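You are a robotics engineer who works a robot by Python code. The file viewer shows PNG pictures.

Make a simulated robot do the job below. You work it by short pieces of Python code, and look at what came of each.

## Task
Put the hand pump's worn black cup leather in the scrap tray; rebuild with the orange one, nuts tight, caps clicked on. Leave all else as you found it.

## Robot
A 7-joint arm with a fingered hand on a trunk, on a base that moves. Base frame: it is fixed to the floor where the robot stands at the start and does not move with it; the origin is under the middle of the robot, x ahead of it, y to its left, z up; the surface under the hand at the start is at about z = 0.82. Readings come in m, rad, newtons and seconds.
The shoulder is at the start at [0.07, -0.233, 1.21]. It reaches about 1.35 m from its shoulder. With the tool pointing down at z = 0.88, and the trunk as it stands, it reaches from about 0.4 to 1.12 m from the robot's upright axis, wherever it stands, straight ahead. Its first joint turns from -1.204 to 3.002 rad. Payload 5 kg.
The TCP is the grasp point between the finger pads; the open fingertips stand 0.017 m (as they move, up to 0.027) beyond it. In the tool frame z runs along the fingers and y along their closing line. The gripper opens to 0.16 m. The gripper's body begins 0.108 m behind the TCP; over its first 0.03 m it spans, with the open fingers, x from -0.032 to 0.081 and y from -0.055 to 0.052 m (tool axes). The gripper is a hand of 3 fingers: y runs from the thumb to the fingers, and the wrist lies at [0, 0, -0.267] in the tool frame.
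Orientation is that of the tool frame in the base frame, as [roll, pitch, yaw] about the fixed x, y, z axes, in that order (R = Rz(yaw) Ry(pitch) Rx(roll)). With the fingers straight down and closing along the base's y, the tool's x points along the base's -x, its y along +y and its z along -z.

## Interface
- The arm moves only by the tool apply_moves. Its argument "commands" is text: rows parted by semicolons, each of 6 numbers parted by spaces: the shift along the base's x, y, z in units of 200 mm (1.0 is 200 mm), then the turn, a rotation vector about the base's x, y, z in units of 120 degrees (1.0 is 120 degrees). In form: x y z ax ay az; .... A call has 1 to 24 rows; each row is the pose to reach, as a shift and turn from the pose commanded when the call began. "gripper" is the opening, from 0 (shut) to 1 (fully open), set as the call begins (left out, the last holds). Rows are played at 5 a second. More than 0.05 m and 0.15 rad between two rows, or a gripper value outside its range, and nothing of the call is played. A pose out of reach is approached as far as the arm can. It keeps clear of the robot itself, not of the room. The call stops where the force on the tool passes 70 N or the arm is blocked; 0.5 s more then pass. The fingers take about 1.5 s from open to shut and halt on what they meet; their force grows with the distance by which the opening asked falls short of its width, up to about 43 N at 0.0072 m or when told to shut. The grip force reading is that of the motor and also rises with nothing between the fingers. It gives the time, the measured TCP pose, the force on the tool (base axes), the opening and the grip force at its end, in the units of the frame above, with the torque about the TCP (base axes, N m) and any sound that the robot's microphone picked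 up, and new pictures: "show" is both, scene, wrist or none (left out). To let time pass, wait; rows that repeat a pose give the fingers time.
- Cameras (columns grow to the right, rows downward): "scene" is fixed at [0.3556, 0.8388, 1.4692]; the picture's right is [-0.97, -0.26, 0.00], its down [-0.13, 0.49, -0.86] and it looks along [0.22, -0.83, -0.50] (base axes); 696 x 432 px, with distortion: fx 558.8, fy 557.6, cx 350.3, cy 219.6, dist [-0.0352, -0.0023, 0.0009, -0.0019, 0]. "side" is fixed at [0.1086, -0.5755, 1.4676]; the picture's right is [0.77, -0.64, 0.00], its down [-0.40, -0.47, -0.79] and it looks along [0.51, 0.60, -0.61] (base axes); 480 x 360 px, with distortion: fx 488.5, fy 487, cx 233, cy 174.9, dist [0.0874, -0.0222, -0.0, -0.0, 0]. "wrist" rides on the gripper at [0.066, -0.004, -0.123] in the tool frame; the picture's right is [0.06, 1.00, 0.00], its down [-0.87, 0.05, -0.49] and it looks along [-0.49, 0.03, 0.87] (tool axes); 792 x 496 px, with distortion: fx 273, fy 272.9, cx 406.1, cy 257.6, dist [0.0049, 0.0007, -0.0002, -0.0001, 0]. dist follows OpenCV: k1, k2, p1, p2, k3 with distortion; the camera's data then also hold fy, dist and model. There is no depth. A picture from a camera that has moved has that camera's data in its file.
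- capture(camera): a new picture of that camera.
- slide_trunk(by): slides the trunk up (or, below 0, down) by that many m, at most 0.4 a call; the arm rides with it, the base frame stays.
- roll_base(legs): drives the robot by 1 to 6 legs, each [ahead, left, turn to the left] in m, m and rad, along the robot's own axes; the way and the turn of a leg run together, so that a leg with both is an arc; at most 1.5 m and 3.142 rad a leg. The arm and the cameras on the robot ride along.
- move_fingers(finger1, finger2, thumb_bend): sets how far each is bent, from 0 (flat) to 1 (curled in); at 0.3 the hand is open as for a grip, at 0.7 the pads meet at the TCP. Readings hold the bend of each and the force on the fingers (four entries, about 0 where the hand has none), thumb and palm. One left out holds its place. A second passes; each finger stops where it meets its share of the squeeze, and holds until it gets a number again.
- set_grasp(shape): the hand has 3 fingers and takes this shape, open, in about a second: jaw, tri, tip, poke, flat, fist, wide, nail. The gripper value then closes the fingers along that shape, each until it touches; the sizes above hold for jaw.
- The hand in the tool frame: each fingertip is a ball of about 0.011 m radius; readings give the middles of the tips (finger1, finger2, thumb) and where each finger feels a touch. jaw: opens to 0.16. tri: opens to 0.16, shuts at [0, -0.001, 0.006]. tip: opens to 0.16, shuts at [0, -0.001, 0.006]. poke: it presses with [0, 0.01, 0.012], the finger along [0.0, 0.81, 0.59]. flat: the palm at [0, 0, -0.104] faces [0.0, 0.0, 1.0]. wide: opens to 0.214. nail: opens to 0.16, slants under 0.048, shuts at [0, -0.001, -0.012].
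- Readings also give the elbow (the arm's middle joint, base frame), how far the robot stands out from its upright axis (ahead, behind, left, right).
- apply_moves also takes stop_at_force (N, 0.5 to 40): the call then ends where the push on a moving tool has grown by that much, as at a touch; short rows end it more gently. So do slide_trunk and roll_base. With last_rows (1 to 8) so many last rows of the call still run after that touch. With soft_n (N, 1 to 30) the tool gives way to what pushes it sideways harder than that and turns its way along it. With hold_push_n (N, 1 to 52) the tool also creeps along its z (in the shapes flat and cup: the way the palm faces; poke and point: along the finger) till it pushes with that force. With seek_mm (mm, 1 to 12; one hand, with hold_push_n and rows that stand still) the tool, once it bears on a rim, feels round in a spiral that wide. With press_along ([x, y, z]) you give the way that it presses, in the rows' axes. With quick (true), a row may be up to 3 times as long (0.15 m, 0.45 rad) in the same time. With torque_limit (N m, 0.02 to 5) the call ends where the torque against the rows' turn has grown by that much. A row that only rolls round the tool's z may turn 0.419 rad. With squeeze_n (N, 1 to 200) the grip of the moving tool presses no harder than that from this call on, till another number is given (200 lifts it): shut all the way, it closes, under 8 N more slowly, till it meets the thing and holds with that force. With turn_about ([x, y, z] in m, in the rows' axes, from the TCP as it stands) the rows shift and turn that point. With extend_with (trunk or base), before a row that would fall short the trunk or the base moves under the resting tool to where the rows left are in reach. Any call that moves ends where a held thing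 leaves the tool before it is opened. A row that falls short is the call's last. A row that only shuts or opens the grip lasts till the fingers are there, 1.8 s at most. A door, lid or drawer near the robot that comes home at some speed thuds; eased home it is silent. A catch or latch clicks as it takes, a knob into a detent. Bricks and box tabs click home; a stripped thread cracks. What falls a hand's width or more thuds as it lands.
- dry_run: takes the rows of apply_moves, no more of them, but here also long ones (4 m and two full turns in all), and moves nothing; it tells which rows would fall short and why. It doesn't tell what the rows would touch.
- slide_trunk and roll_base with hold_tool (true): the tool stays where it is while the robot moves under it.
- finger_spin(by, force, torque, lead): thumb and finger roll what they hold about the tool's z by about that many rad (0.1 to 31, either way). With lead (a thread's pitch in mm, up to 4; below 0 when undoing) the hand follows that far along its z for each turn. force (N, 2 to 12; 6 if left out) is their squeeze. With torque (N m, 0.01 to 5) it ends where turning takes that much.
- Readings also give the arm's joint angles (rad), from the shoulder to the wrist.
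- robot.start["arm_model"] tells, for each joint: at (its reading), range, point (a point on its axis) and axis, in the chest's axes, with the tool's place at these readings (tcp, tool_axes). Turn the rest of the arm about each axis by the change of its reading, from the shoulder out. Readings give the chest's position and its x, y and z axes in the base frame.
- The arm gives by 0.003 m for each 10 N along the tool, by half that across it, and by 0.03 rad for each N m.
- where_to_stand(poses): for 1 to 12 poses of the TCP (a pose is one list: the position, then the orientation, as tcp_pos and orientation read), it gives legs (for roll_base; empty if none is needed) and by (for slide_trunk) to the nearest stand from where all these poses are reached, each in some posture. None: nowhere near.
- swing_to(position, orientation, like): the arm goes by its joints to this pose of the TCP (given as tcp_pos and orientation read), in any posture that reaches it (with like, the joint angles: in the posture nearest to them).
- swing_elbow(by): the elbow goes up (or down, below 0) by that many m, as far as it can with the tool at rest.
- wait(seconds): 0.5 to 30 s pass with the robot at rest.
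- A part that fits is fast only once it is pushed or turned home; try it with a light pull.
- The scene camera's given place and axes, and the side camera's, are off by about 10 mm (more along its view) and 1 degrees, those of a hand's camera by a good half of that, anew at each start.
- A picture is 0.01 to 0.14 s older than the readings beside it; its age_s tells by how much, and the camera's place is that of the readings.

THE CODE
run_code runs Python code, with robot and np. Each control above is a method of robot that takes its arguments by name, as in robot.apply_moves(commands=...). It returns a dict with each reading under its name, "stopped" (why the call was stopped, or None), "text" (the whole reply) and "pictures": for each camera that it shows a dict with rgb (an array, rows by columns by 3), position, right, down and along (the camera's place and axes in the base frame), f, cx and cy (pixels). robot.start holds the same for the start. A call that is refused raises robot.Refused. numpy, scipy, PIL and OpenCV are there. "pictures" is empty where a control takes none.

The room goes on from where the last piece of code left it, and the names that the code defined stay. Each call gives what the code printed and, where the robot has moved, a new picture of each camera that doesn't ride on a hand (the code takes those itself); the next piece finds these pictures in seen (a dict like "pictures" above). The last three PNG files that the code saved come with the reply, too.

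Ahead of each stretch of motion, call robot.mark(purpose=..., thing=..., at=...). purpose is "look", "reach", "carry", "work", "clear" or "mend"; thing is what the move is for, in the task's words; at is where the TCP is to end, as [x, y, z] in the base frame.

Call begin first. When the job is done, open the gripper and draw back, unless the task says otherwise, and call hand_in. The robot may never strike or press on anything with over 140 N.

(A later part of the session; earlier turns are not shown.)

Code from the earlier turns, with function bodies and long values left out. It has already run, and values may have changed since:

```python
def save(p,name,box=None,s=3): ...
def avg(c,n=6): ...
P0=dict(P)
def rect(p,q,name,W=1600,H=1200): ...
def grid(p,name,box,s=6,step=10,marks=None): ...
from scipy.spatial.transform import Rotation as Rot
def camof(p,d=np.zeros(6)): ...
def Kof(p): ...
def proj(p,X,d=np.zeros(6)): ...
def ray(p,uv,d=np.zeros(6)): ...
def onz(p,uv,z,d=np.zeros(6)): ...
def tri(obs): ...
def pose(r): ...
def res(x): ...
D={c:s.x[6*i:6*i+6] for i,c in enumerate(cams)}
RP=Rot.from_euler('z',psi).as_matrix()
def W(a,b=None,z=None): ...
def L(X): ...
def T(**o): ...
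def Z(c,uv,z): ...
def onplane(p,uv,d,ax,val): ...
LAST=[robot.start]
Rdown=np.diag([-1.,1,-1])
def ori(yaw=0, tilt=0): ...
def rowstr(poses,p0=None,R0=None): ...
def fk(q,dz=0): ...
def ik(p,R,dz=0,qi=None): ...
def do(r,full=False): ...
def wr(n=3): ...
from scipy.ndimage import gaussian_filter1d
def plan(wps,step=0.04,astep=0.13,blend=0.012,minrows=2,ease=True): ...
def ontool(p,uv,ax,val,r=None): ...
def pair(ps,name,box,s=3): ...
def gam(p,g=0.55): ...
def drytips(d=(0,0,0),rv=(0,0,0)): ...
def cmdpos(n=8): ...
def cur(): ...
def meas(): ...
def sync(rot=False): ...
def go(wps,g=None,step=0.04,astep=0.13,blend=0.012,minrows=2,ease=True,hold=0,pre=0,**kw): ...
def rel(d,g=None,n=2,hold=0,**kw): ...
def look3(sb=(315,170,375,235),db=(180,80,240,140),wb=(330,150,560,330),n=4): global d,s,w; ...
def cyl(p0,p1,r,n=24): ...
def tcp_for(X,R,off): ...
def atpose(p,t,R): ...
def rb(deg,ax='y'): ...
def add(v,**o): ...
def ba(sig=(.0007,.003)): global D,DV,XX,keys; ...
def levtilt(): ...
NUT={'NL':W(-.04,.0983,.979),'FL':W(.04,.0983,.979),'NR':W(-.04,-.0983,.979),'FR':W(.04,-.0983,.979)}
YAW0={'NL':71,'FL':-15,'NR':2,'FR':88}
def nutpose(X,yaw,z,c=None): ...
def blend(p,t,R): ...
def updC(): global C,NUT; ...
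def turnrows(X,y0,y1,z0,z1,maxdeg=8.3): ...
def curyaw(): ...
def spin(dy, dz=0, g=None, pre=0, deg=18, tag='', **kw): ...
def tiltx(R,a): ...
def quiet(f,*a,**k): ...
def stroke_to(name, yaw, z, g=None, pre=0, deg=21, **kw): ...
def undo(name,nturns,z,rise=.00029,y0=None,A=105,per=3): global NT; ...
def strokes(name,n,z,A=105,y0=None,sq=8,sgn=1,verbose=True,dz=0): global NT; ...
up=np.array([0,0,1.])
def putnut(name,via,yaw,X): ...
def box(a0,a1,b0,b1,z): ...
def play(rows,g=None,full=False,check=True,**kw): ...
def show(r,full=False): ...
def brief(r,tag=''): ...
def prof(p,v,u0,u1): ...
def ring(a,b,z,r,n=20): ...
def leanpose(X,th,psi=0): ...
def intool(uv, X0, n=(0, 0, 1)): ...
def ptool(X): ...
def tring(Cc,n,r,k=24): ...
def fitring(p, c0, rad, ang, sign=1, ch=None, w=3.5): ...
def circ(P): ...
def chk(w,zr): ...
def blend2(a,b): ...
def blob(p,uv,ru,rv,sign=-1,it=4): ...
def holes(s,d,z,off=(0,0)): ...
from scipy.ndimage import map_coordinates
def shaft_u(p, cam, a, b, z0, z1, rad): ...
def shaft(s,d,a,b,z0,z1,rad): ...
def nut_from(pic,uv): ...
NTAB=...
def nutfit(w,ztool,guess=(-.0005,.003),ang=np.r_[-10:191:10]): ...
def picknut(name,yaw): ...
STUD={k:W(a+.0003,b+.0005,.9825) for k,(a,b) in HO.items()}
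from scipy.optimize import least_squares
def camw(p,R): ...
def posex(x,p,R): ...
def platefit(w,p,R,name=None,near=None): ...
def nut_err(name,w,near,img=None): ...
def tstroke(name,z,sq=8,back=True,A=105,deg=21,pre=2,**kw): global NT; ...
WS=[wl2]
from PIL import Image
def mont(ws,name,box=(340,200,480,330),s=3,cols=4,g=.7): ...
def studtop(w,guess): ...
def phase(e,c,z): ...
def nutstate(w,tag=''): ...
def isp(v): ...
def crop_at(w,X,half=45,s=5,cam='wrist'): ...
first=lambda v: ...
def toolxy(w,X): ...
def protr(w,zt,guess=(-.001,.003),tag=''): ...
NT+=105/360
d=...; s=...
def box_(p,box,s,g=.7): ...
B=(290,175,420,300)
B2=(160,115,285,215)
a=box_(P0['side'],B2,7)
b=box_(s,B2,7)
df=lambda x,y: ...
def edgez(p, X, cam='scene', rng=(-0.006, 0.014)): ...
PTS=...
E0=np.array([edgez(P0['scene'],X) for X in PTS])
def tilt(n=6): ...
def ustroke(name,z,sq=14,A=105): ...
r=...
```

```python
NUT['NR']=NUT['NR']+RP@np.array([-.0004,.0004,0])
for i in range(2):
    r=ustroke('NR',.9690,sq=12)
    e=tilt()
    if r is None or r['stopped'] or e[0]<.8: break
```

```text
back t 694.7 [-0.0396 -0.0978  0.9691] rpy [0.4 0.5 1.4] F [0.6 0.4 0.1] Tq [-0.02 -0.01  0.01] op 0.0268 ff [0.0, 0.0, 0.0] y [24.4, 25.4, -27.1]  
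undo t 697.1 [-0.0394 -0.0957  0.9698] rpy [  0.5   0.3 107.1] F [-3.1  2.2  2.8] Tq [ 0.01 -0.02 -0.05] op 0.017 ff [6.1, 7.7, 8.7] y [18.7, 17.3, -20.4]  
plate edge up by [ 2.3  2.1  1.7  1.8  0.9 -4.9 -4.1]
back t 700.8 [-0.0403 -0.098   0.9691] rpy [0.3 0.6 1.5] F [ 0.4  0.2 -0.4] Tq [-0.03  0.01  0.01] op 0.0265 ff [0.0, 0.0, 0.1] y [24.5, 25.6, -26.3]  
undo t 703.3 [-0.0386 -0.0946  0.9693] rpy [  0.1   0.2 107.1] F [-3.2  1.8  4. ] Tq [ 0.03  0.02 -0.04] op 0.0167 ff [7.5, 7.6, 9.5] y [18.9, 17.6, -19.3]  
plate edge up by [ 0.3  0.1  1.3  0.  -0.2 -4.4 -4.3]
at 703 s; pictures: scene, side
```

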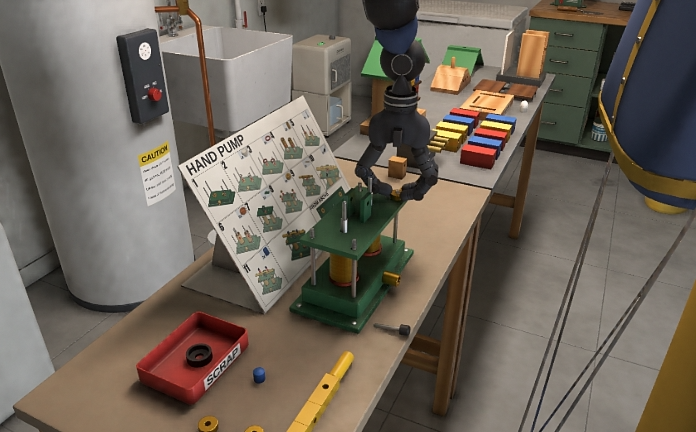

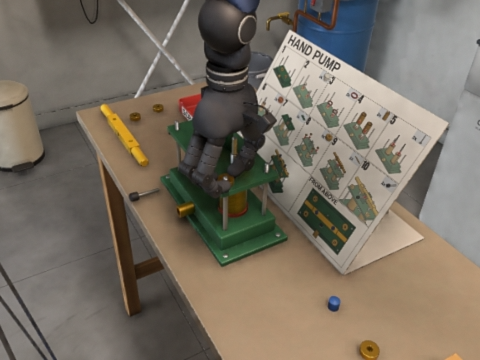

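```python
p,R=cur()
robot.mark(purpose='clear',thing='near-right nut',at=[float(x) for x in p+up*.07])
r=go([(p+up*.03,R)],g=.031,pre=2,step=.02,ease=False);brief(r)
pe,Re=nutpose(NTAB['FL'],0,.8196)
robot.mark(purpose='reach',thing='far-left nut',at=[float(x) for x in pe])
r=go([(p+up*.085,ori(102)),(W(-.01,.14,1.055),ori(50)),(W(.03,.36,.93),ori(8)),(pe+up*.06,Re),(pe+up*.03,Re)],blend=.02);brief(r)
w=wr(4);grid(gam(w,.7),'w.png',(250,130,560,380),3,step=50)
print(nutfit(w,cur()[0][2]-.8318)[:3]);tilt()
```

```text
t 706.2 [-0.0371 -0.0958  0.9988] rpy [  0.3   0.2 107. ] F [-0.5 -0.7 -0.5] Tq [ 0.01 -0.02  0.  ] op 0.0314 ff [0.1, 0.0, 0.0] y [26.6, 25.6, -28.1]  
 t 711.0 [0.0401 0.4137 0.8498] rpy [ 0.1  0.6 -0.1] F [ 0.3  0.6 -0.3] Tq [ 0.03 -0.01 -0.01] op 0.0314 ff [0.0, 0.0, 0.0] y [26.6, 25.6, -28.1]  
(array([ 0.0008, -0.0009,  0.0178]), np.float64(0.01420719756964441), np.float64(0.00016260726063611748))
plate edge up by [ 0.5  0.2  1.5  1.8  0.8 -2.2 -2.2]
at 711 s; pictures: scene, side, w.png
```

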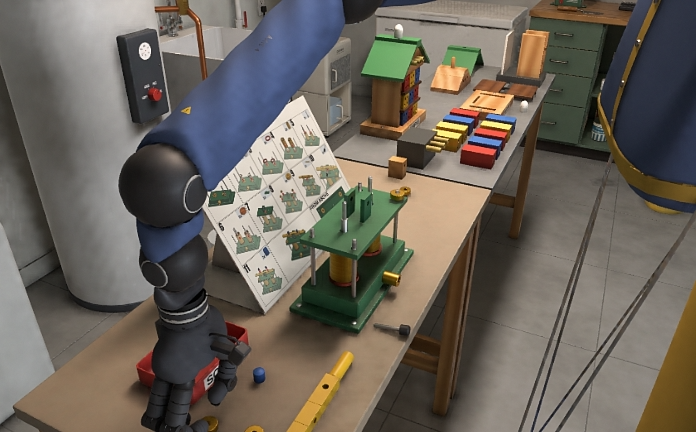

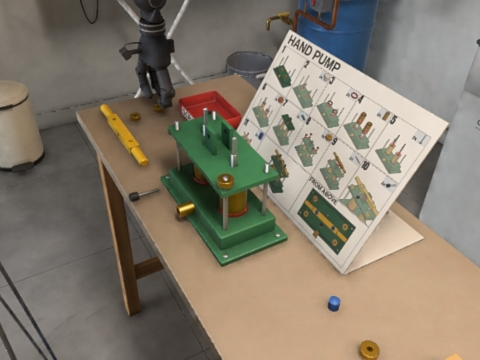

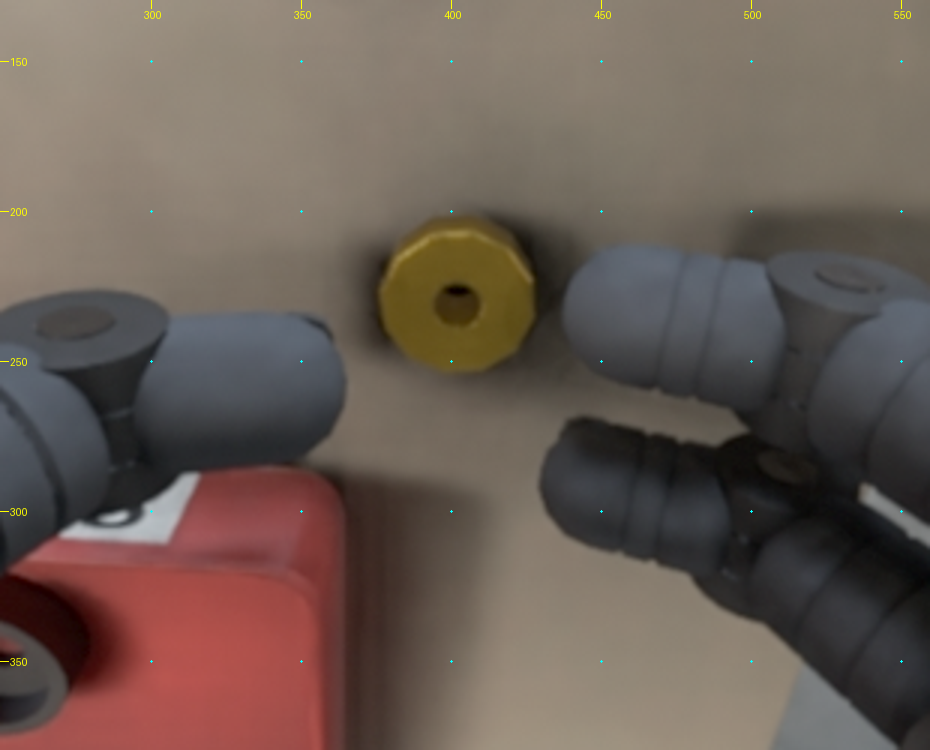

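```python
d=avg('scene',8);s=avg('side',8)
Image.fromarray(np.hstack([df(box_(d,B,6),box_(P0['scene'],B,6)),np.pad(df(box_(s,B2,6),box_(P0['side'],B2,6)),((0,150),(0,0),(0,0)))])).save('m3.png')
w0,w1=picknut('FL',0)
print(LAST[0]['touch'])
robot.mark(purpose='carry',thing='far-left nut',at=[float(x) for x in nutpose(STUD['FL'],90,.969)[0]])
r=rel([0,0,.016],n=2);brief(r)
w2=wr(5);mont([w0,w1,w2],'m1.png',cols=3,s=4)
```

```text
nut in tool [ 0.0008 -0.0009  0.0178] 0.0142 0.00014
 t 712.2 [0.0375 0.4102 0.8262] rpy [ 0.   0.6 -0.1] F [-0.   0.1  1.3] Tq [-0.03  0.    0.02] op 0.0314 ff [0.1, 0.0, 0.0] y [26.6, 25.6, -28.1]  
    touch: [-, [-0.0211, 0.0186, -0.0018], [0.0003, -0.028, -0.0013]]
    stopped in row 3: the force on the tool changed by as much as was asked; the commanded pose now lies on the row's line, as far along as the tool got
    cmd [0.0392 0.41   0.8185]
 t 713.6 [0.0378 0.4091 0.8189] rpy [ 0.1  0.6 -0.1] F [-0.8 -0.6  0.9] Tq [ 0.03 -0.04  0.  ] op 0.0314 ff [0.0, 1.2, 0.5] y [26.6, 25.6, -28.1] stopped in row 3: the force on the tool changed by as much as was asked; the commanded pose now lies on the row's line, as far along as the tool got 
    mean force: [-0.24, -0.24, 0.94]
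    touch: [[0.0089, 0.0139, -0.0119], [-0.0081, 0.011, -0.0135], [0.0003, -0.0103, -0.014]]
    stopped in row 4: the held thing left the tool; the commanded pose is now the measured one
    cmd [0.0397 0.4099 0.8179]
 t 715.0 [0.0379 0.4094 0.8185] rpy [ 0.1  0.6 -0.1] F [-0.4  0.1 -0.1] Tq [-0.02  0.03  0.04] op 0.0204 ff [1.3, 0.5, 1.5] y [20.4, 19.2, -19.4] stopped in row 4: the held thing left the tool; the commanded pose is now the measured one 
[[0.0089, 0.0139, -0.0119], [-0.0081, 0.011, -0.0135], [0.0003, -0.0103, -0.014]]
    touch: [[0.0087, 0.0135, -0.0124], [-0.0082, 0.0126, -0.0121], [0.0004, -0.0095, -0.0139]]
 t 715.8 [0.0383 0.4102 0.8346] rpy [ 0.1  0.6 -0.1] F [ 0.2 -0.3 -1.4] Tq [ 0.03 -0.01 -0.01] op 0.0178 ff [2.3, 1.4, 3.7] y [20.4, 19.5, -19.4]
at 716 s; pictures: scene, side, m3.png, m1.png
```

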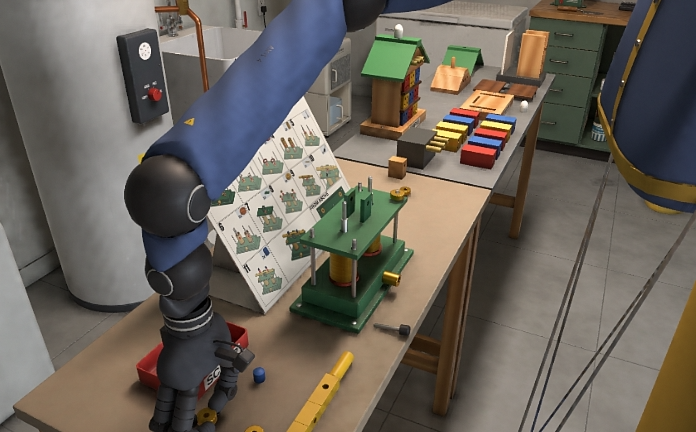

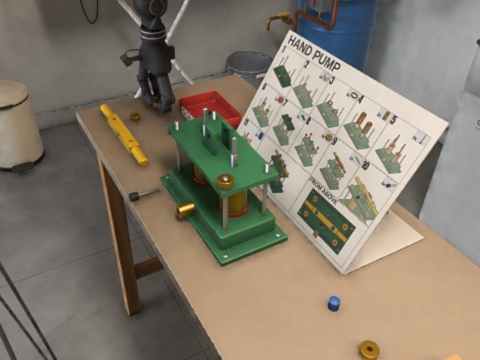

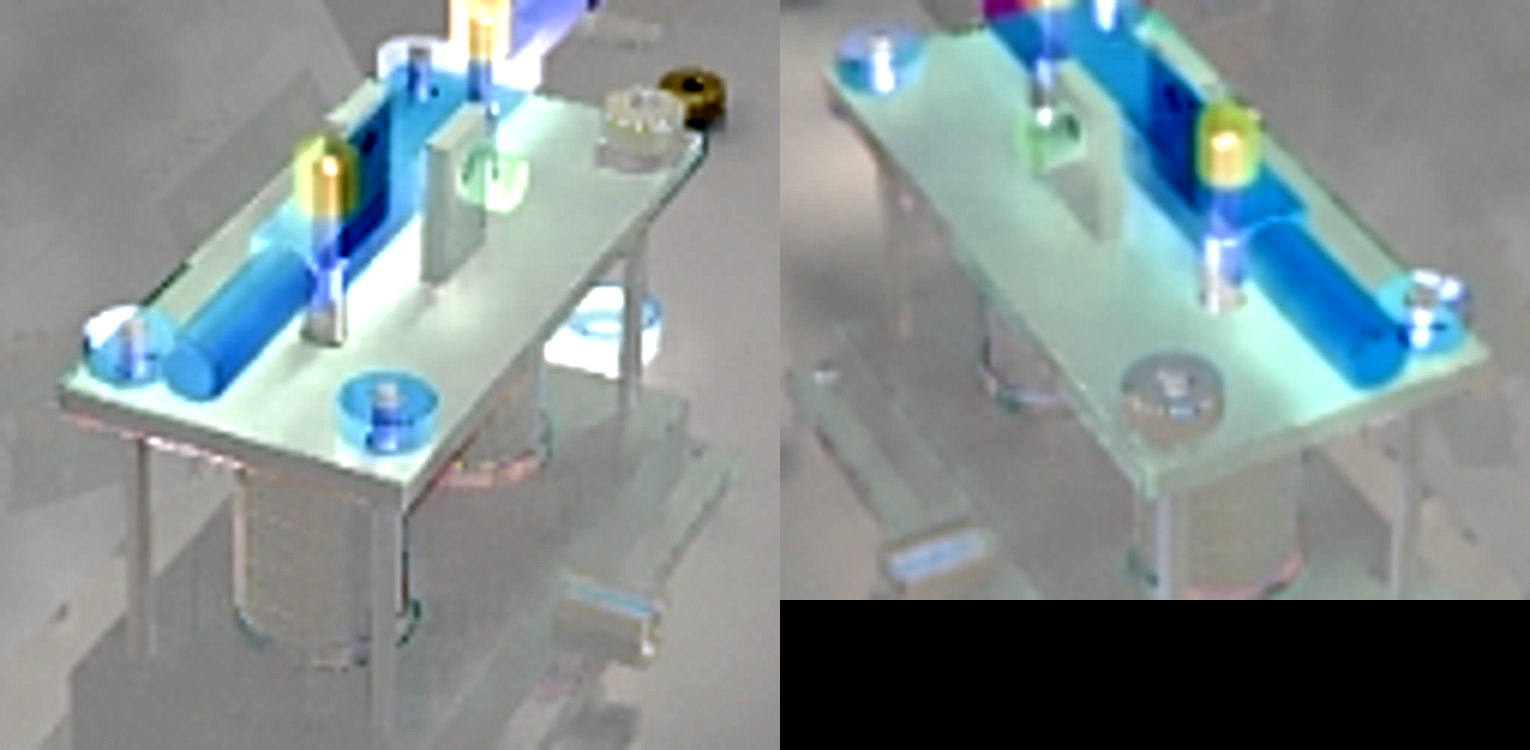

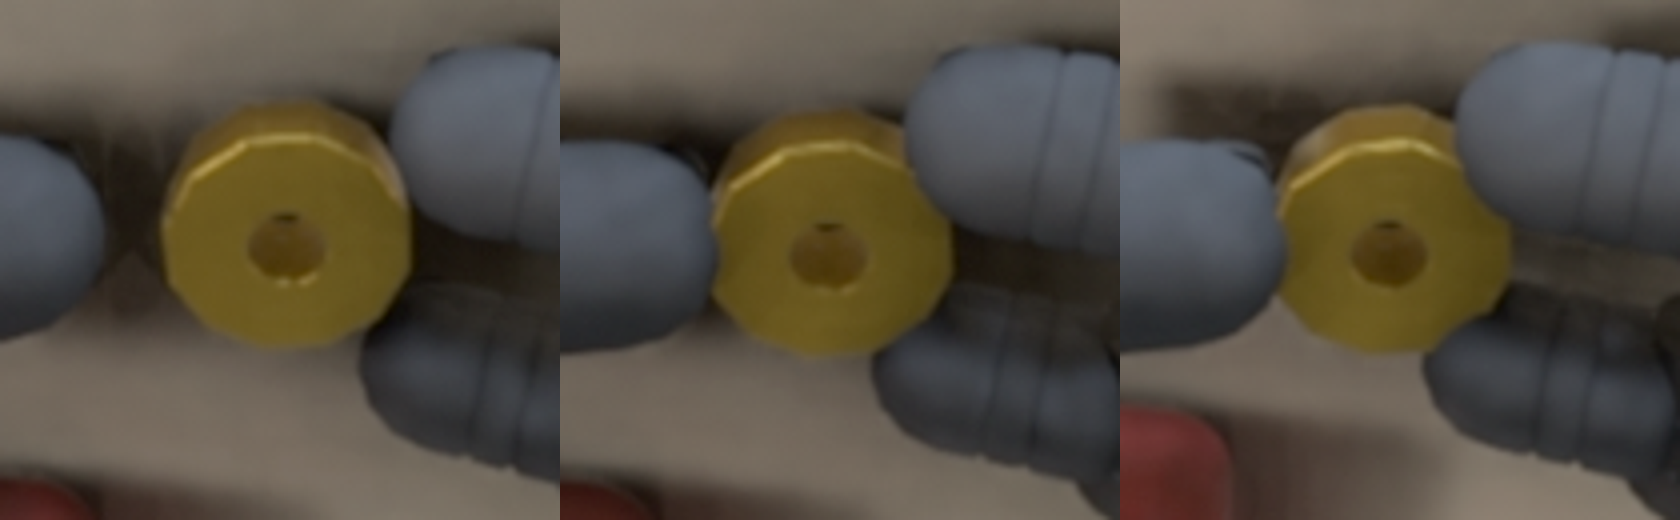

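```python
def holec(w,guess=(406.8,263.5),zt=-.0132):
    c=np.array(guess,float)
    for it in range(2):
        e=fitring(w,c,np.array([9.6,8.4]),np.r_[0:360:12],1,ch=[.3,1,0],w=3.5)
        x,rad,sd=circ(intool(e,zt));X=np.r_[x,zt];c=ptool(X[None])[0]
    print('hole px',c.round(2),'tool',(X*1e3).round(2),'rad %.2f sd %.2f'%(rad*1e3,sd*1e3));return X,e
NH,e=holec(w2);grid(gam(w2,.7),'w.png',(370,225,445,300),10,step=10,marks=e)
ph,Rh=nutpose(STUD['FL'],90,1.03,c=np.array([NH[0],NH[1],0]))
p,R=cur()
r=go([(p+up*.06,ori(3)),(W(.035,.30,1.0),ori(40)),(W(.038,.18,1.04),ori(78)),(ph,Rh)],blend=.03);brief(r)
wh=wr(6);p,R=cur();pf,Rf=platefit(wh,p,R,'m1.png',near=.114)
```

```text
hole px [406.89 263.29] tool [ -0.96   2.05 -13.2 ] rad 4.33 sd 0.09
    touch: [[0.0093, 0.0134, -0.0124], [-0.0096, 0.0115, -0.0124], [-0.0009, -0.0096, -0.0139]]
 t 720.0 [0.0428 0.098  1.0302] rpy [ 0.1  0.7 89.9] F [0.2 0.2 0. ] Tq [-0.    0.01  0.  ] op 0.0178 ff [2.3, 1.6, 3.5] y [20.4, 19.5, -19.4]  
platefit [-2.84  0.   -1.42 -0.12] n 36 rms 0.18 sd [0.14 4.   0.34 0.09]
at 720 s; pictures: scene, side, w.png, m1.png
```

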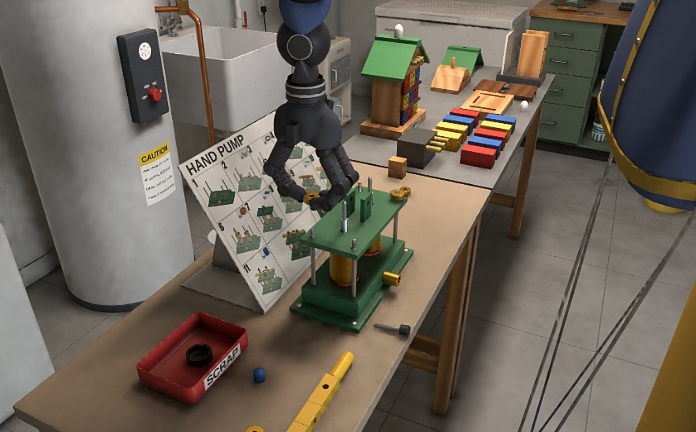

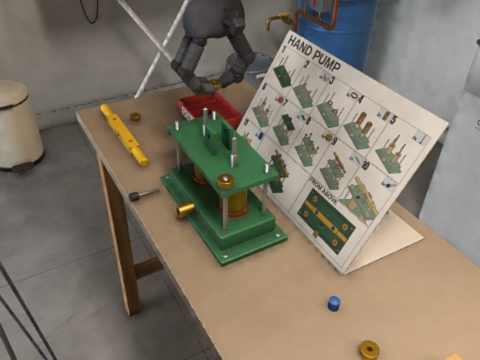

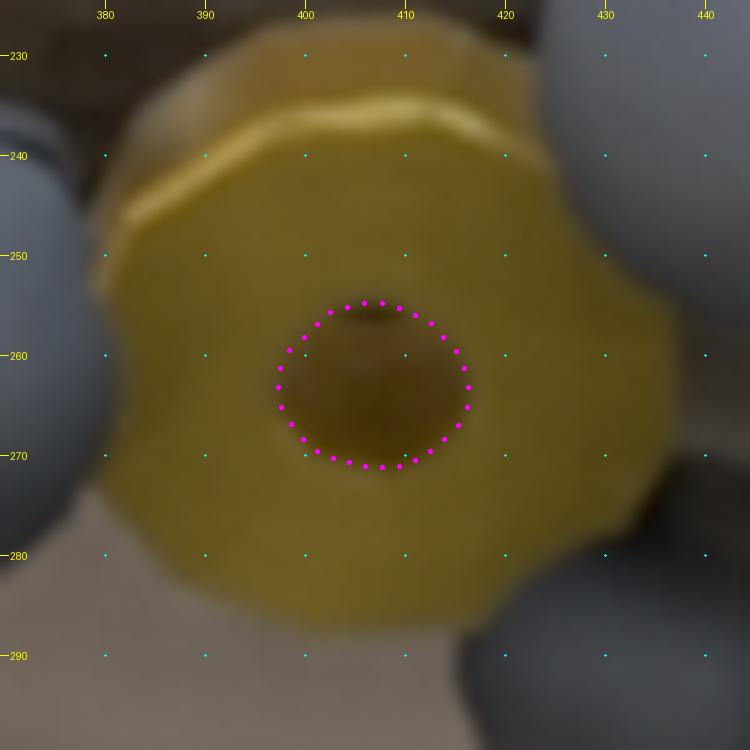

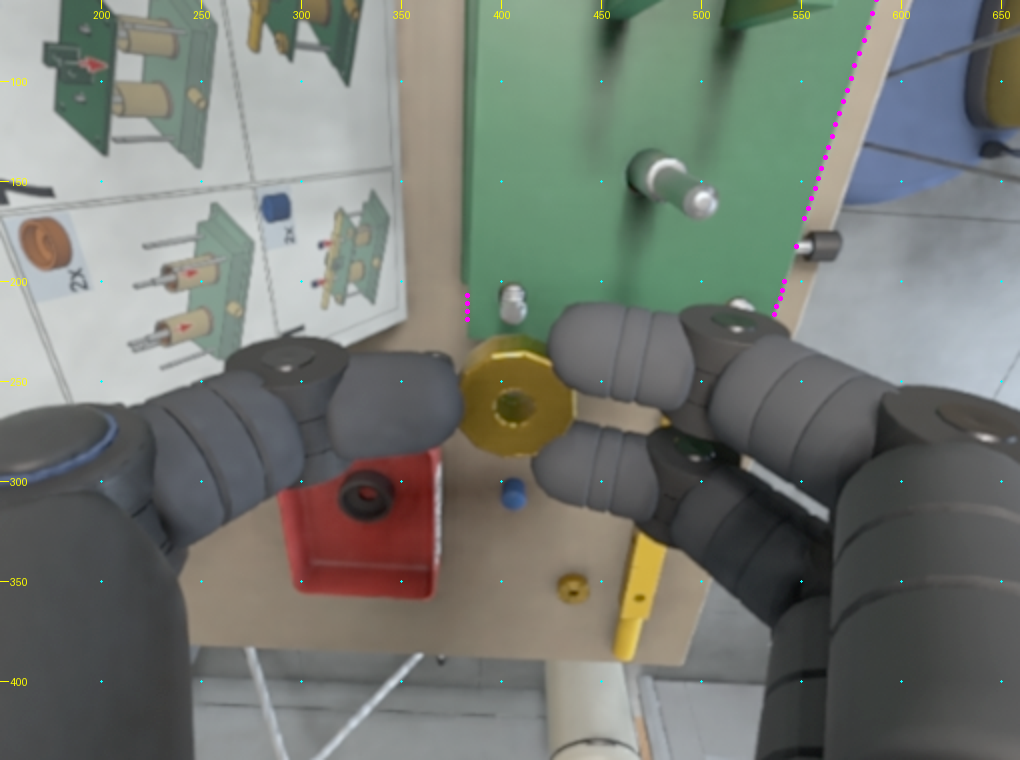

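```python
NH,e=holec(wh)
q=camw(p,R);pm,Rm=meas()
print('cmd',L(p),'meas',L(pm))
M=ptool(tring(np.array([NH[0],NH[1],p[2]-.9825]),[0,0,1],.004))
grid(gam(wh,.9),'w.png',(385,190,430,235),18,step=5,marks=M)
grid(gam(wh,.9),'m1.png',(455,125,520,175),13,step=5)
```

```text
hole px [407.37 263.26] tool [ -0.93   2.27 -13.2 ] rad 4.36 sd 0.19
cmd [0.0423 0.0978 1.03  ] meas [0.0428 0.098  1.0302]
at 720 s; pictures: w.png, m1.png
```

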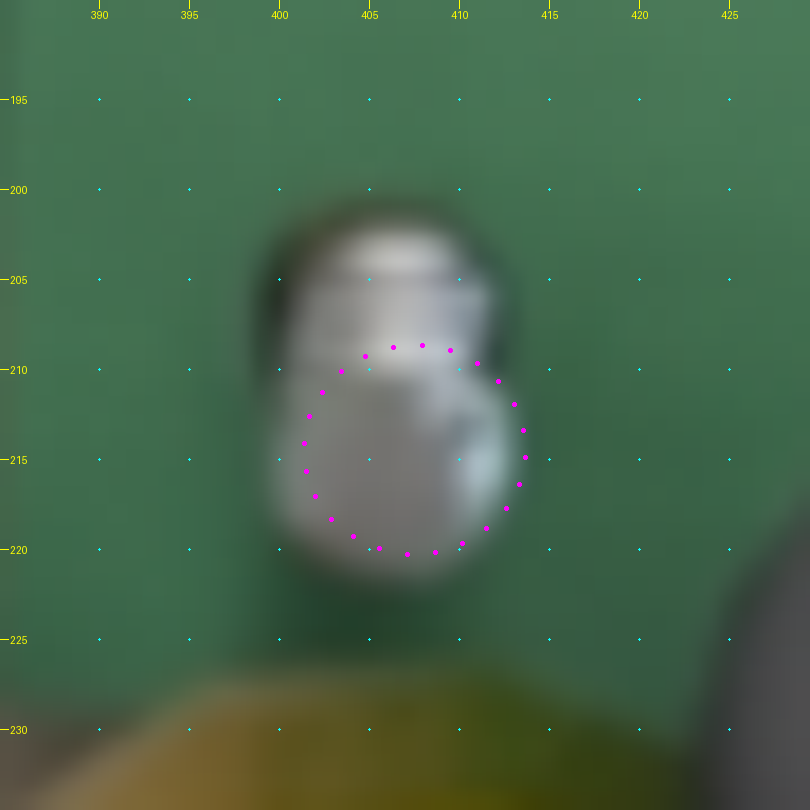

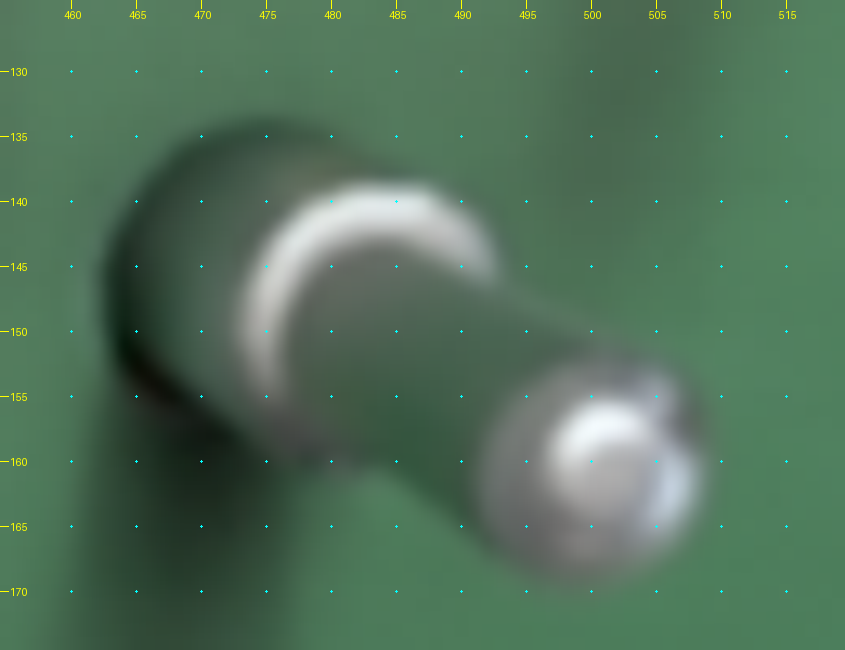

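```python
pm,Rm=meas();print(Rot.from_matrix(RP.T@Rm@Rdown).as_euler('xyz',degrees=True))
def onh(q,uv,z): 
    c,v=ray(q,np.array([uv],float),D['wrist']);return (c+v*((z-c[2])/v[:,2])[:,None])[0]
def shoulder(w,q,X0,rad=.00575,ang=np.r_[165:330:8]):
    X=np.array(X0)
    for it in range(2):
        th=np.radians(np.r_[0:360:10]);M=proj(q,X+rad*np.c_[np.cos(th),np.sin(th),0*th],D['wrist'])
        e=fitring(w,(M.max(0)+M.min(0))/2,(M.max(0)-M.min(0))/2,ang,-1,ch=[1,0,1],w=4 if it==0 else 2.5)
        P_=np.array([onh(q,u,X[2]) for u in e]);f=lambda x: np.hypot(*(P_[:,:2]-x).T)-rad
        s_=least_squares(f,X[:2],loss='soft_l1',f_scale=2e-4);X[:2]=s_.x
    return X,e,np.std(f(X[:2]))
pf=p+RP@np.array([0,0,-.0007]);q=camw(pf,R)
XS=onh(q,(406.5,215.5),.9825);XN=pf+R@np.array([NH[0],NH[1],0])
XR0,e,sd=shoulder(wh,q,onh(q,(483.3,149),.990));XT0=onh(q,(501,160.5),1.0225)
print('stud',L(XS),'nut',L(XN),'shoulder',L(XR0),sd,'tip',L(XT0))
dxy=XS-XN;dxy[2]=0
r=go([(p+dxy-up*.02,R),(np.r_[(p+dxy)[:2],.9865],R)],step=.02,blend=0);brief(r)
w=wr(6);p2,R2=cur();q2=camw(p2-up*.0003,R2)
XR1,e,sd=shoulder(w,q2,XR0);print('shoulder now',L(XR1),sd,'=> tool is off by',L(XR0)-L(XR1))
pf2,Rf2=platefit(w,p2,R2,None,near=.114)
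grid(gam(w,.8),'w.png',(330,100,630,330),4,step=20,marks=np.r_[e,proj(q2,np.array([XT0]),D['wrist'])])
```

```text
[ 0.1485  0.6875 89.8521]
stud [0.0407 0.0992 0.9825] nut [0.0401 0.0988 1.0293] shoulder [0.0015 0.0556 0.99  ] 0.0002066778980939542 tip [0.0015 0.0548 1.0225]
    touch: [[0.0091, 0.0131, -0.012], [-0.0101, 0.0126, -0.0125], [0.0001, -0.0099, -0.014]]
 t 721.3 [0.0423 0.0984 0.9869] rpy [ 0.1  0.7 89.9] F [ 0.3 -0.  -1.4] Tq [0.02 0.   0.  ] op 0.0178 ff [2.2, 1.4, 3.7] y [20.4, 19.5, -19.4]  
shoulder now [0.0015 0.0549 0.99  ] 0.00022994977299855104 => tool is off by [0.     0.0006 0.    ]
platefit [-3.7  -0.91 -1.61 -0.11] n 43 rms 0.29 sd [0.09 0.23 0.13 0.09]
at 721 s; pictures: scene, side, w.png
```

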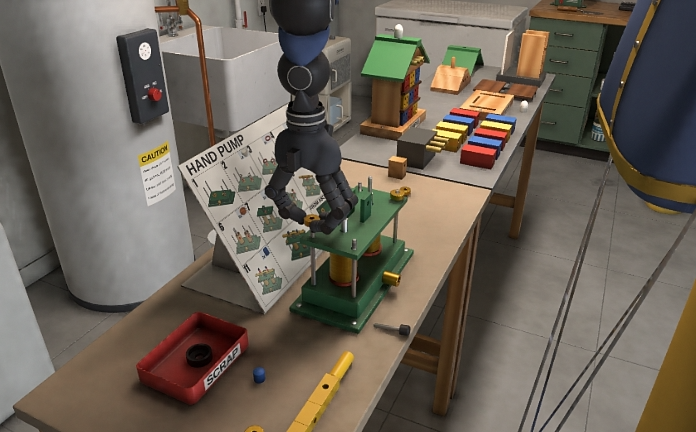

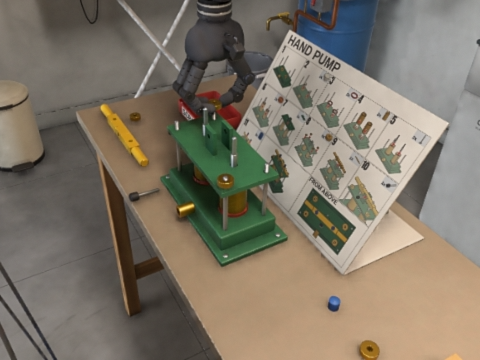

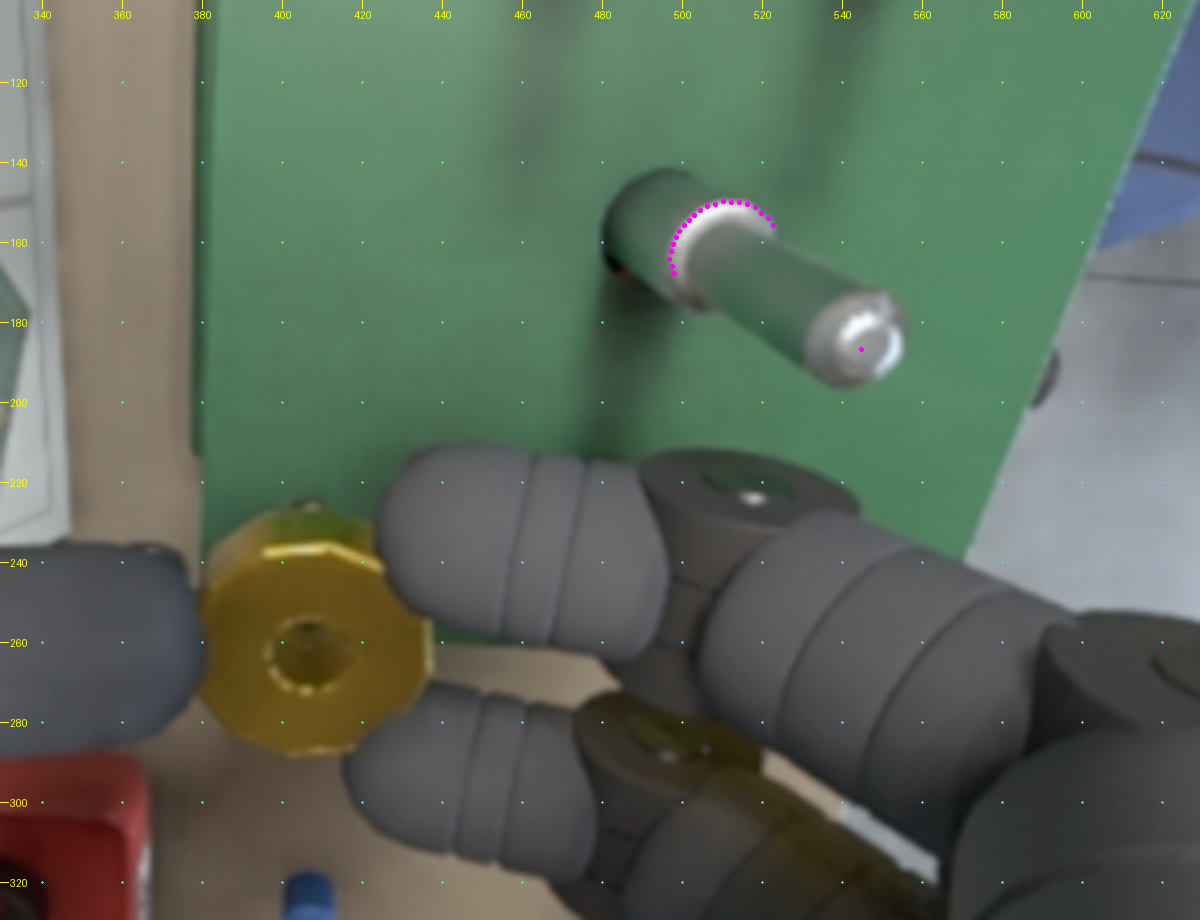

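```python
p,R=cur();p1=p+RP@np.array([.0005,-.0004,-.002])
r=go([(p1,R),(np.r_[p1[:2],.968],R)],step=.002,blend=0,ease=False,stop_at_force=2);brief(r)
w=wr(5);grid(gam(w,.8),'w.png',(350,205,470,315),8,step=20)
```

```text
touch: [[0.0097, 0.0132, -0.0125], [-0.0092, 0.0117, -0.011], [-0.0005, -0.0095, -0.0139]]
    stopped in row 5: the force on the tool changed by as much as was asked; the commanded pose now lies on the row's line, as far along as the tool got
    cmd [0.0434 0.0978 0.9809]
 t 722.8 [0.0435 0.0982 0.9805] rpy [ 0.1  0.7 89.9] F [ 0.4 -0.6  0.3] Tq [-0.01  0.02  0.  ] op 0.0183 ff [2.8, 2.1, 4.0] y [18.6, 18.0, -19.4] stopped in row 5: the force on the tool changed by as much as was asked; the commanded pose now lies on the row's line, as far along as the tool got
at 723 s; pictures: scene, side, w.png
```

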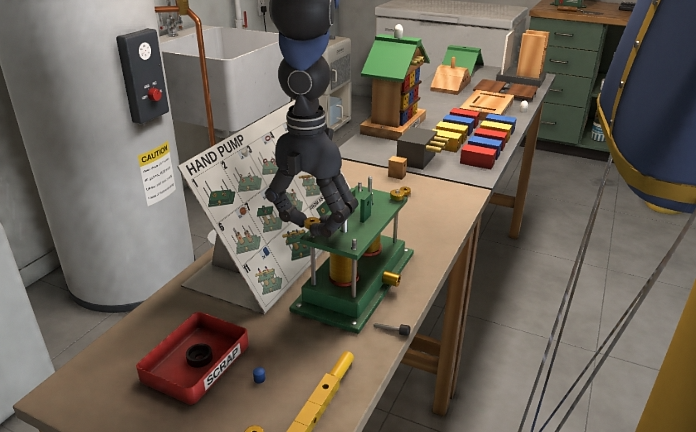

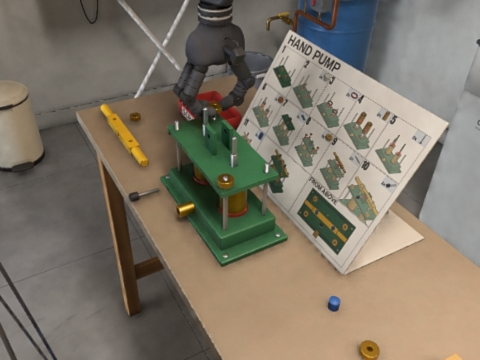

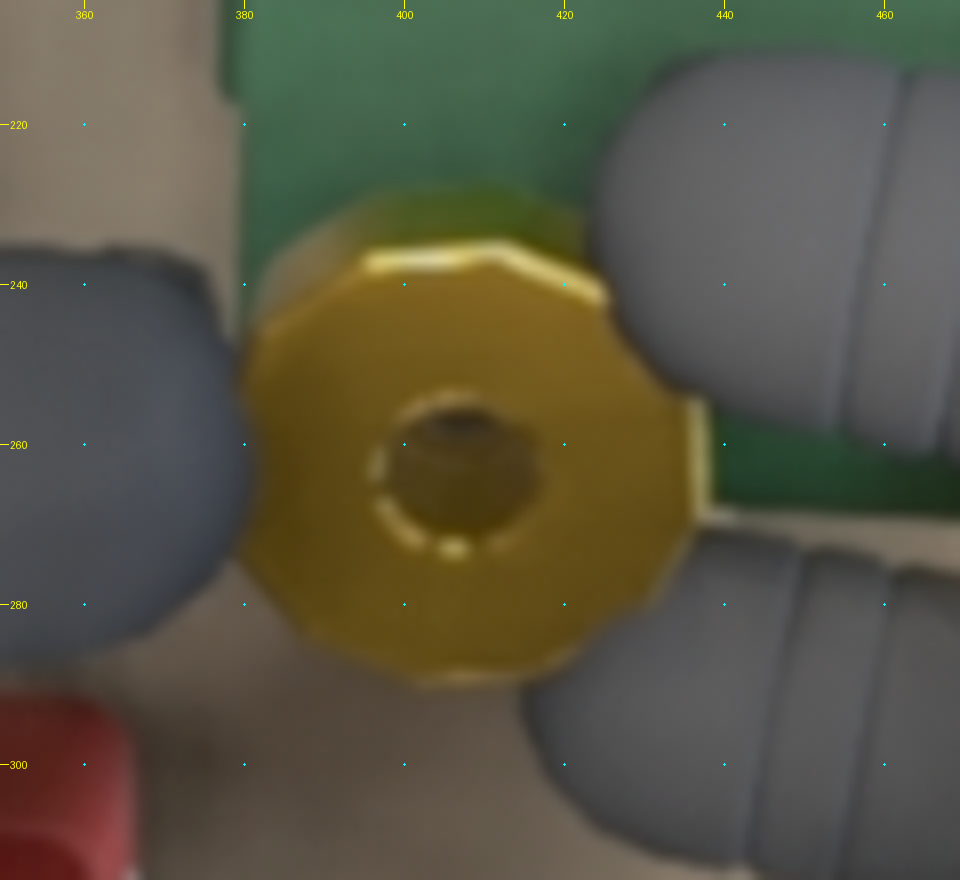

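```python
wq=wr(8);p,R=cur()
pf2,Rf2=platefit(wq,p,R,None,near=.114)
XR1,e,sd=shoulder(wq,camw(p-up*.0003,R),XR0);print('tool is off by',L(XR0)-L(XR1))
NH2,_=holec(wq)
# stud in the plate-fit frame from the hover picture, for several heights of the tool
ph_=ph.copy()
for dz in (0,-.0007,-.0015):
    q=camw(ph_+up*dz,Rh);XS=onh(q,(406.5,215.5),.9825);XR,_,_=shoulder(wh,q,XR0)
    q2=camw(p+up*dz,R);XRb,_,_=shoulder(wq,q2,XR0);XN=p+up*dz+R@np.array([NH[0],NH[1],0])
    print(dz,'stud-rod',(RP.T@(XS-XR))[:2]*1e3,'nut-rod',(RP.T@(XN-XRb))[:2]*1e3)
mont([w2,wh,wq],'m1.png',box=(370,215,445,300),s=7,cols=3)
s=avg('side',10);d=avg('scene',10)
Image.fromarray(np.hstack([crop_at(s,STUD['FL'],18,20,'side'),crop_at(d,STUD['FL'],18,20,'scene')])).save('m2.png')
```

```text
platefit [-3.71 -1.64 -2.68 -0.09] n 52 rms 0.18 sd [0.09 0.14 0.12 0.09]
tool is off by [ 0.0005 -0.0003  0.    ]
hole px [407.37 263.79] tool [ -1.21   2.29 -13.2 ] rad 4.46 sd 0.13
0 stud-rod [39.3927 43.8361] nut-rod [40.1897 42.8361]
-0.0007 stud-rod [39.2361 43.6301] nut-rod [39.9234 42.9455]
-0.0015 stud-rod [39.0488 43.3874] nut-rod [39.637  43.0681]
at 723 s; pictures: m1.png, m2.png
```

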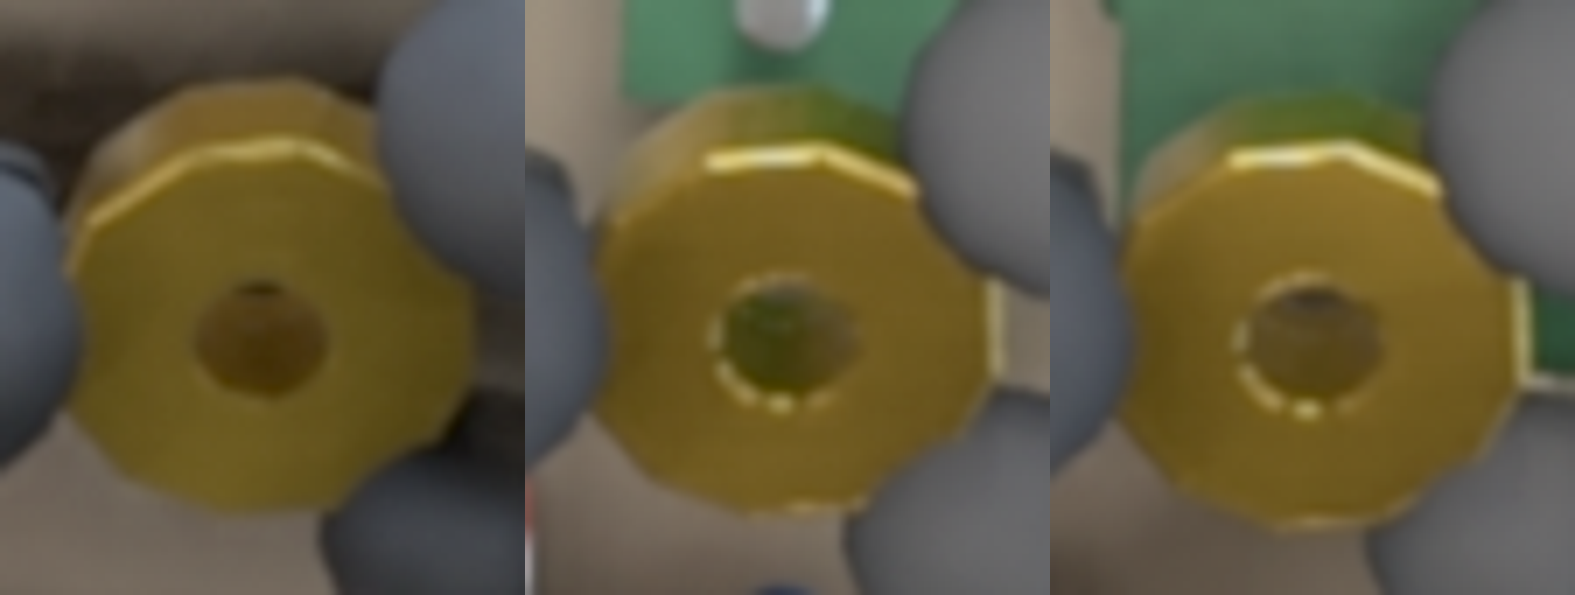

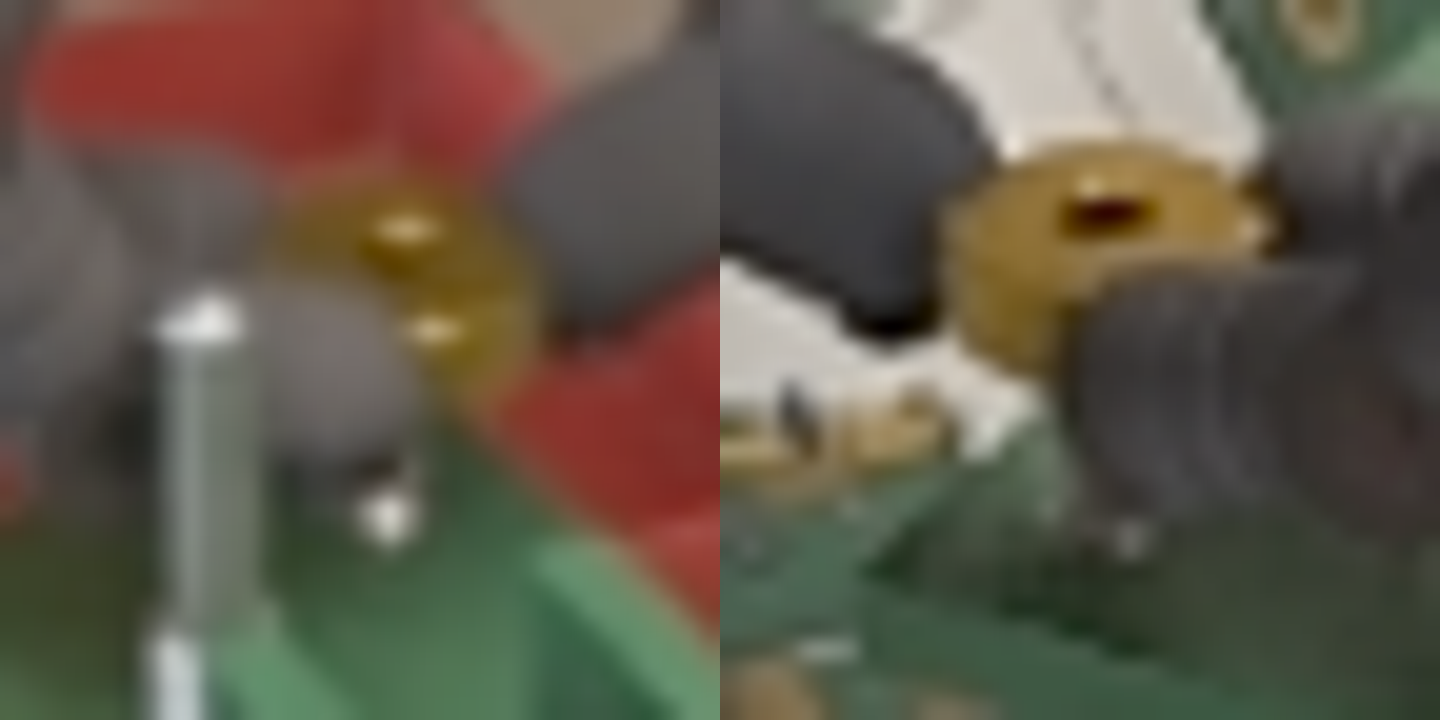

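```python
p,R=cur();p1=p+RP@np.array([-.0007,.0009,.001])
r=go([(p1,R)],step=.002,blend=0,ease=False);brief(r)
r=go([(np.r_[p1[:2],.968],R)],step=.002,blend=0,ease=False,stop_at_force=2.2);brief(r)
w=wr(5);grid(gam(w,.8),'w.png',(350,205,470,315),8,step=20)
XR1,e,sd=shoulder(w,camw(cur()[0]-up*.0007,R),XR0);print('nut-rod',(RP.T@(cur()[0]+R@np.array([NH[0],NH[1],0])-XR1))[:2]*1e3)
```

```text
touch: [[0.0084, 0.0123, -0.012], [-0.0087, 0.0119, -0.0117], [-0.0003, -0.0099, -0.0141]]
 t 723.7 [0.0433 0.099  0.9831] rpy [ 0.1  0.7 89.9] F [ 0.5 -0.  -1. ] Tq [ 0.03  0.03 -0.02] op 0.0172 ff [3.3, 1.9, 4.4] y [18.6, 17.8, -19.4]  
    touch: [[0.0085, 0.0125, -0.013], [-0.0097, 0.012, -0.0125], [-0.0004, -0.0107, -0.0134]]
    stopped in row 7: the force on the tool changed by as much as was asked; the commanded pose now lies on the row's line, as far along as the tool got
    cmd [0.0427 0.0988 0.9679]
 t 726.0 [0.0426 0.0997 0.9679] rpy [ 0.1  0.7 89.9] F [ 0.3  4.2 -1.8] Tq [-0.04 -0.01  0.02] op 0.017 ff [2.8, 3.0, 4.1] y [19.5, 17.8, -19.4] stopped in row 7: the force on the tool changed by as much as was asked; the commanded pose now lies on the row's line, as far along as the tool got 
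nut-rod [38.8771 45.2672]
at 726 s; pictures: scene, side, w.png
```

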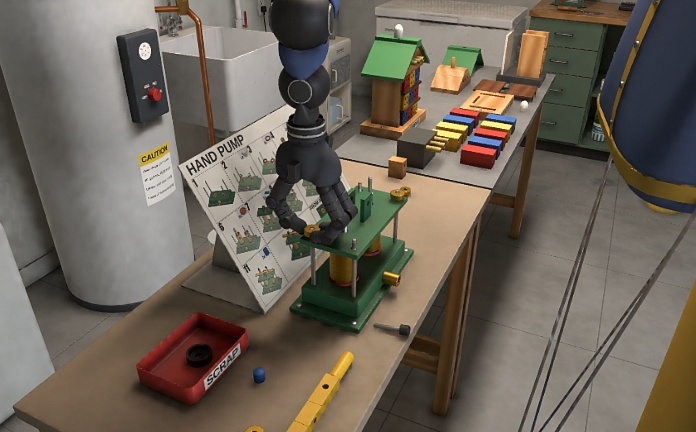

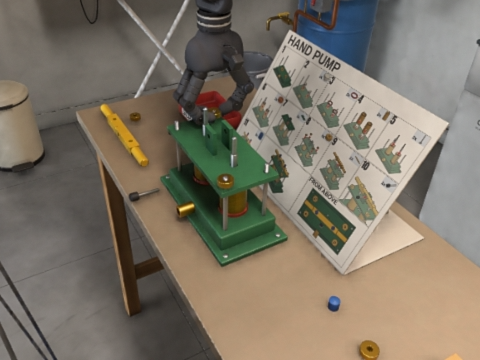

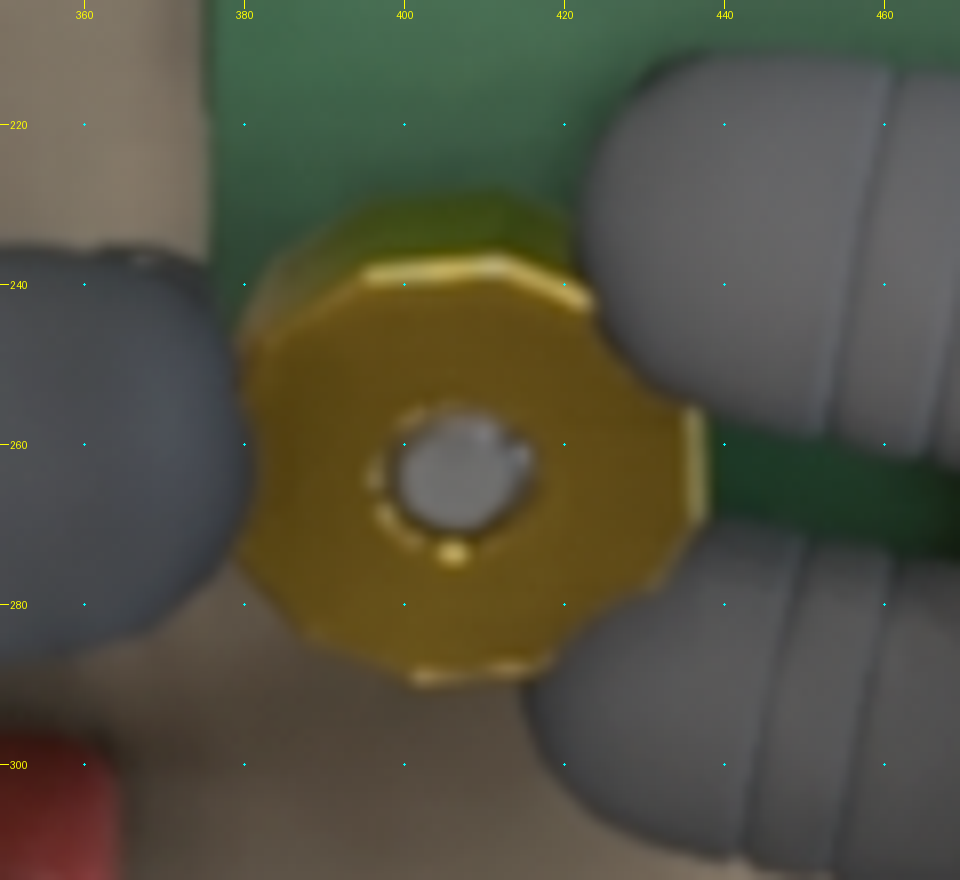

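```python
p,R=cur();NUT['FL']=p+R@np.array([NH[0],NH[1],0])+RP@np.array([0,.0011,0]);NT=0;WS=[]
robot.mark(purpose='work',thing='far-left nut',at=[float(x) for x in p])
r=tstroke('FL',.9682,back=False,deg=15)
def nud(name,r,k=.00008):
    f=np.array(r['force']);f[2]=0
    if np.linalg.norm(f)>1.5: NUT[name]=NUT[name]+np.clip(f*k,-.0005,.0005)
if not r['stopped'] and np.linalg.norm(r['force'])<10:
    nud('FL',r)
    for i in range(2):
        r=tstroke('FL',.9686,sq=10)
        if r is None or r['stopped'] or np.linalg.norm(r['force'])>10: break
        nud('FL',r)
        protr(WS[-1],WS[-1]['position'][2]-(.9825-len(WS)*.0003)-.1235)
mont(WS+[wr(3)],'m1.png')
```

```text
0.29 t 727.9 [0.0387 0.0976 0.9681] rpy [ -0.1   0.5 -15.6] F [-1.6 -1.7  0.4] Tq [ 0.02 -0.01  0.05] op 0.0169 ff [2.6, 1.9, 5.8] y [18.0, 17.8, -21.1]  
0.58 t 732.9 [0.0392 0.096  0.9671] rpy [  0.1   0.6 -15.2] F [ 0.6 -2.2 -0.6] Tq [0.01 0.03 0.01] op 0.015 ff [5.0, 3.6, 8.0] y [18.1, 17.1, -19.9]  
 [ -0.3   3.  -12.6] rad 14.23 sd 0.16 h -0.68
0.88 t 737.5 [0.0394 0.0968 0.9702] rpy [  0.3   0.5 -15.5] F [ 0.4 -3.2  2.8] Tq [0.02 0.01 0.  ] op 0.016 ff [4.0, 3.8, 9.2] y [18.2, 17.3, -19.5]  
 [ -1.    2.5 -11.6] rad 14.24 sd 0.16 h -0.64
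at 737 s; pictures: scene, side, m1.png
```

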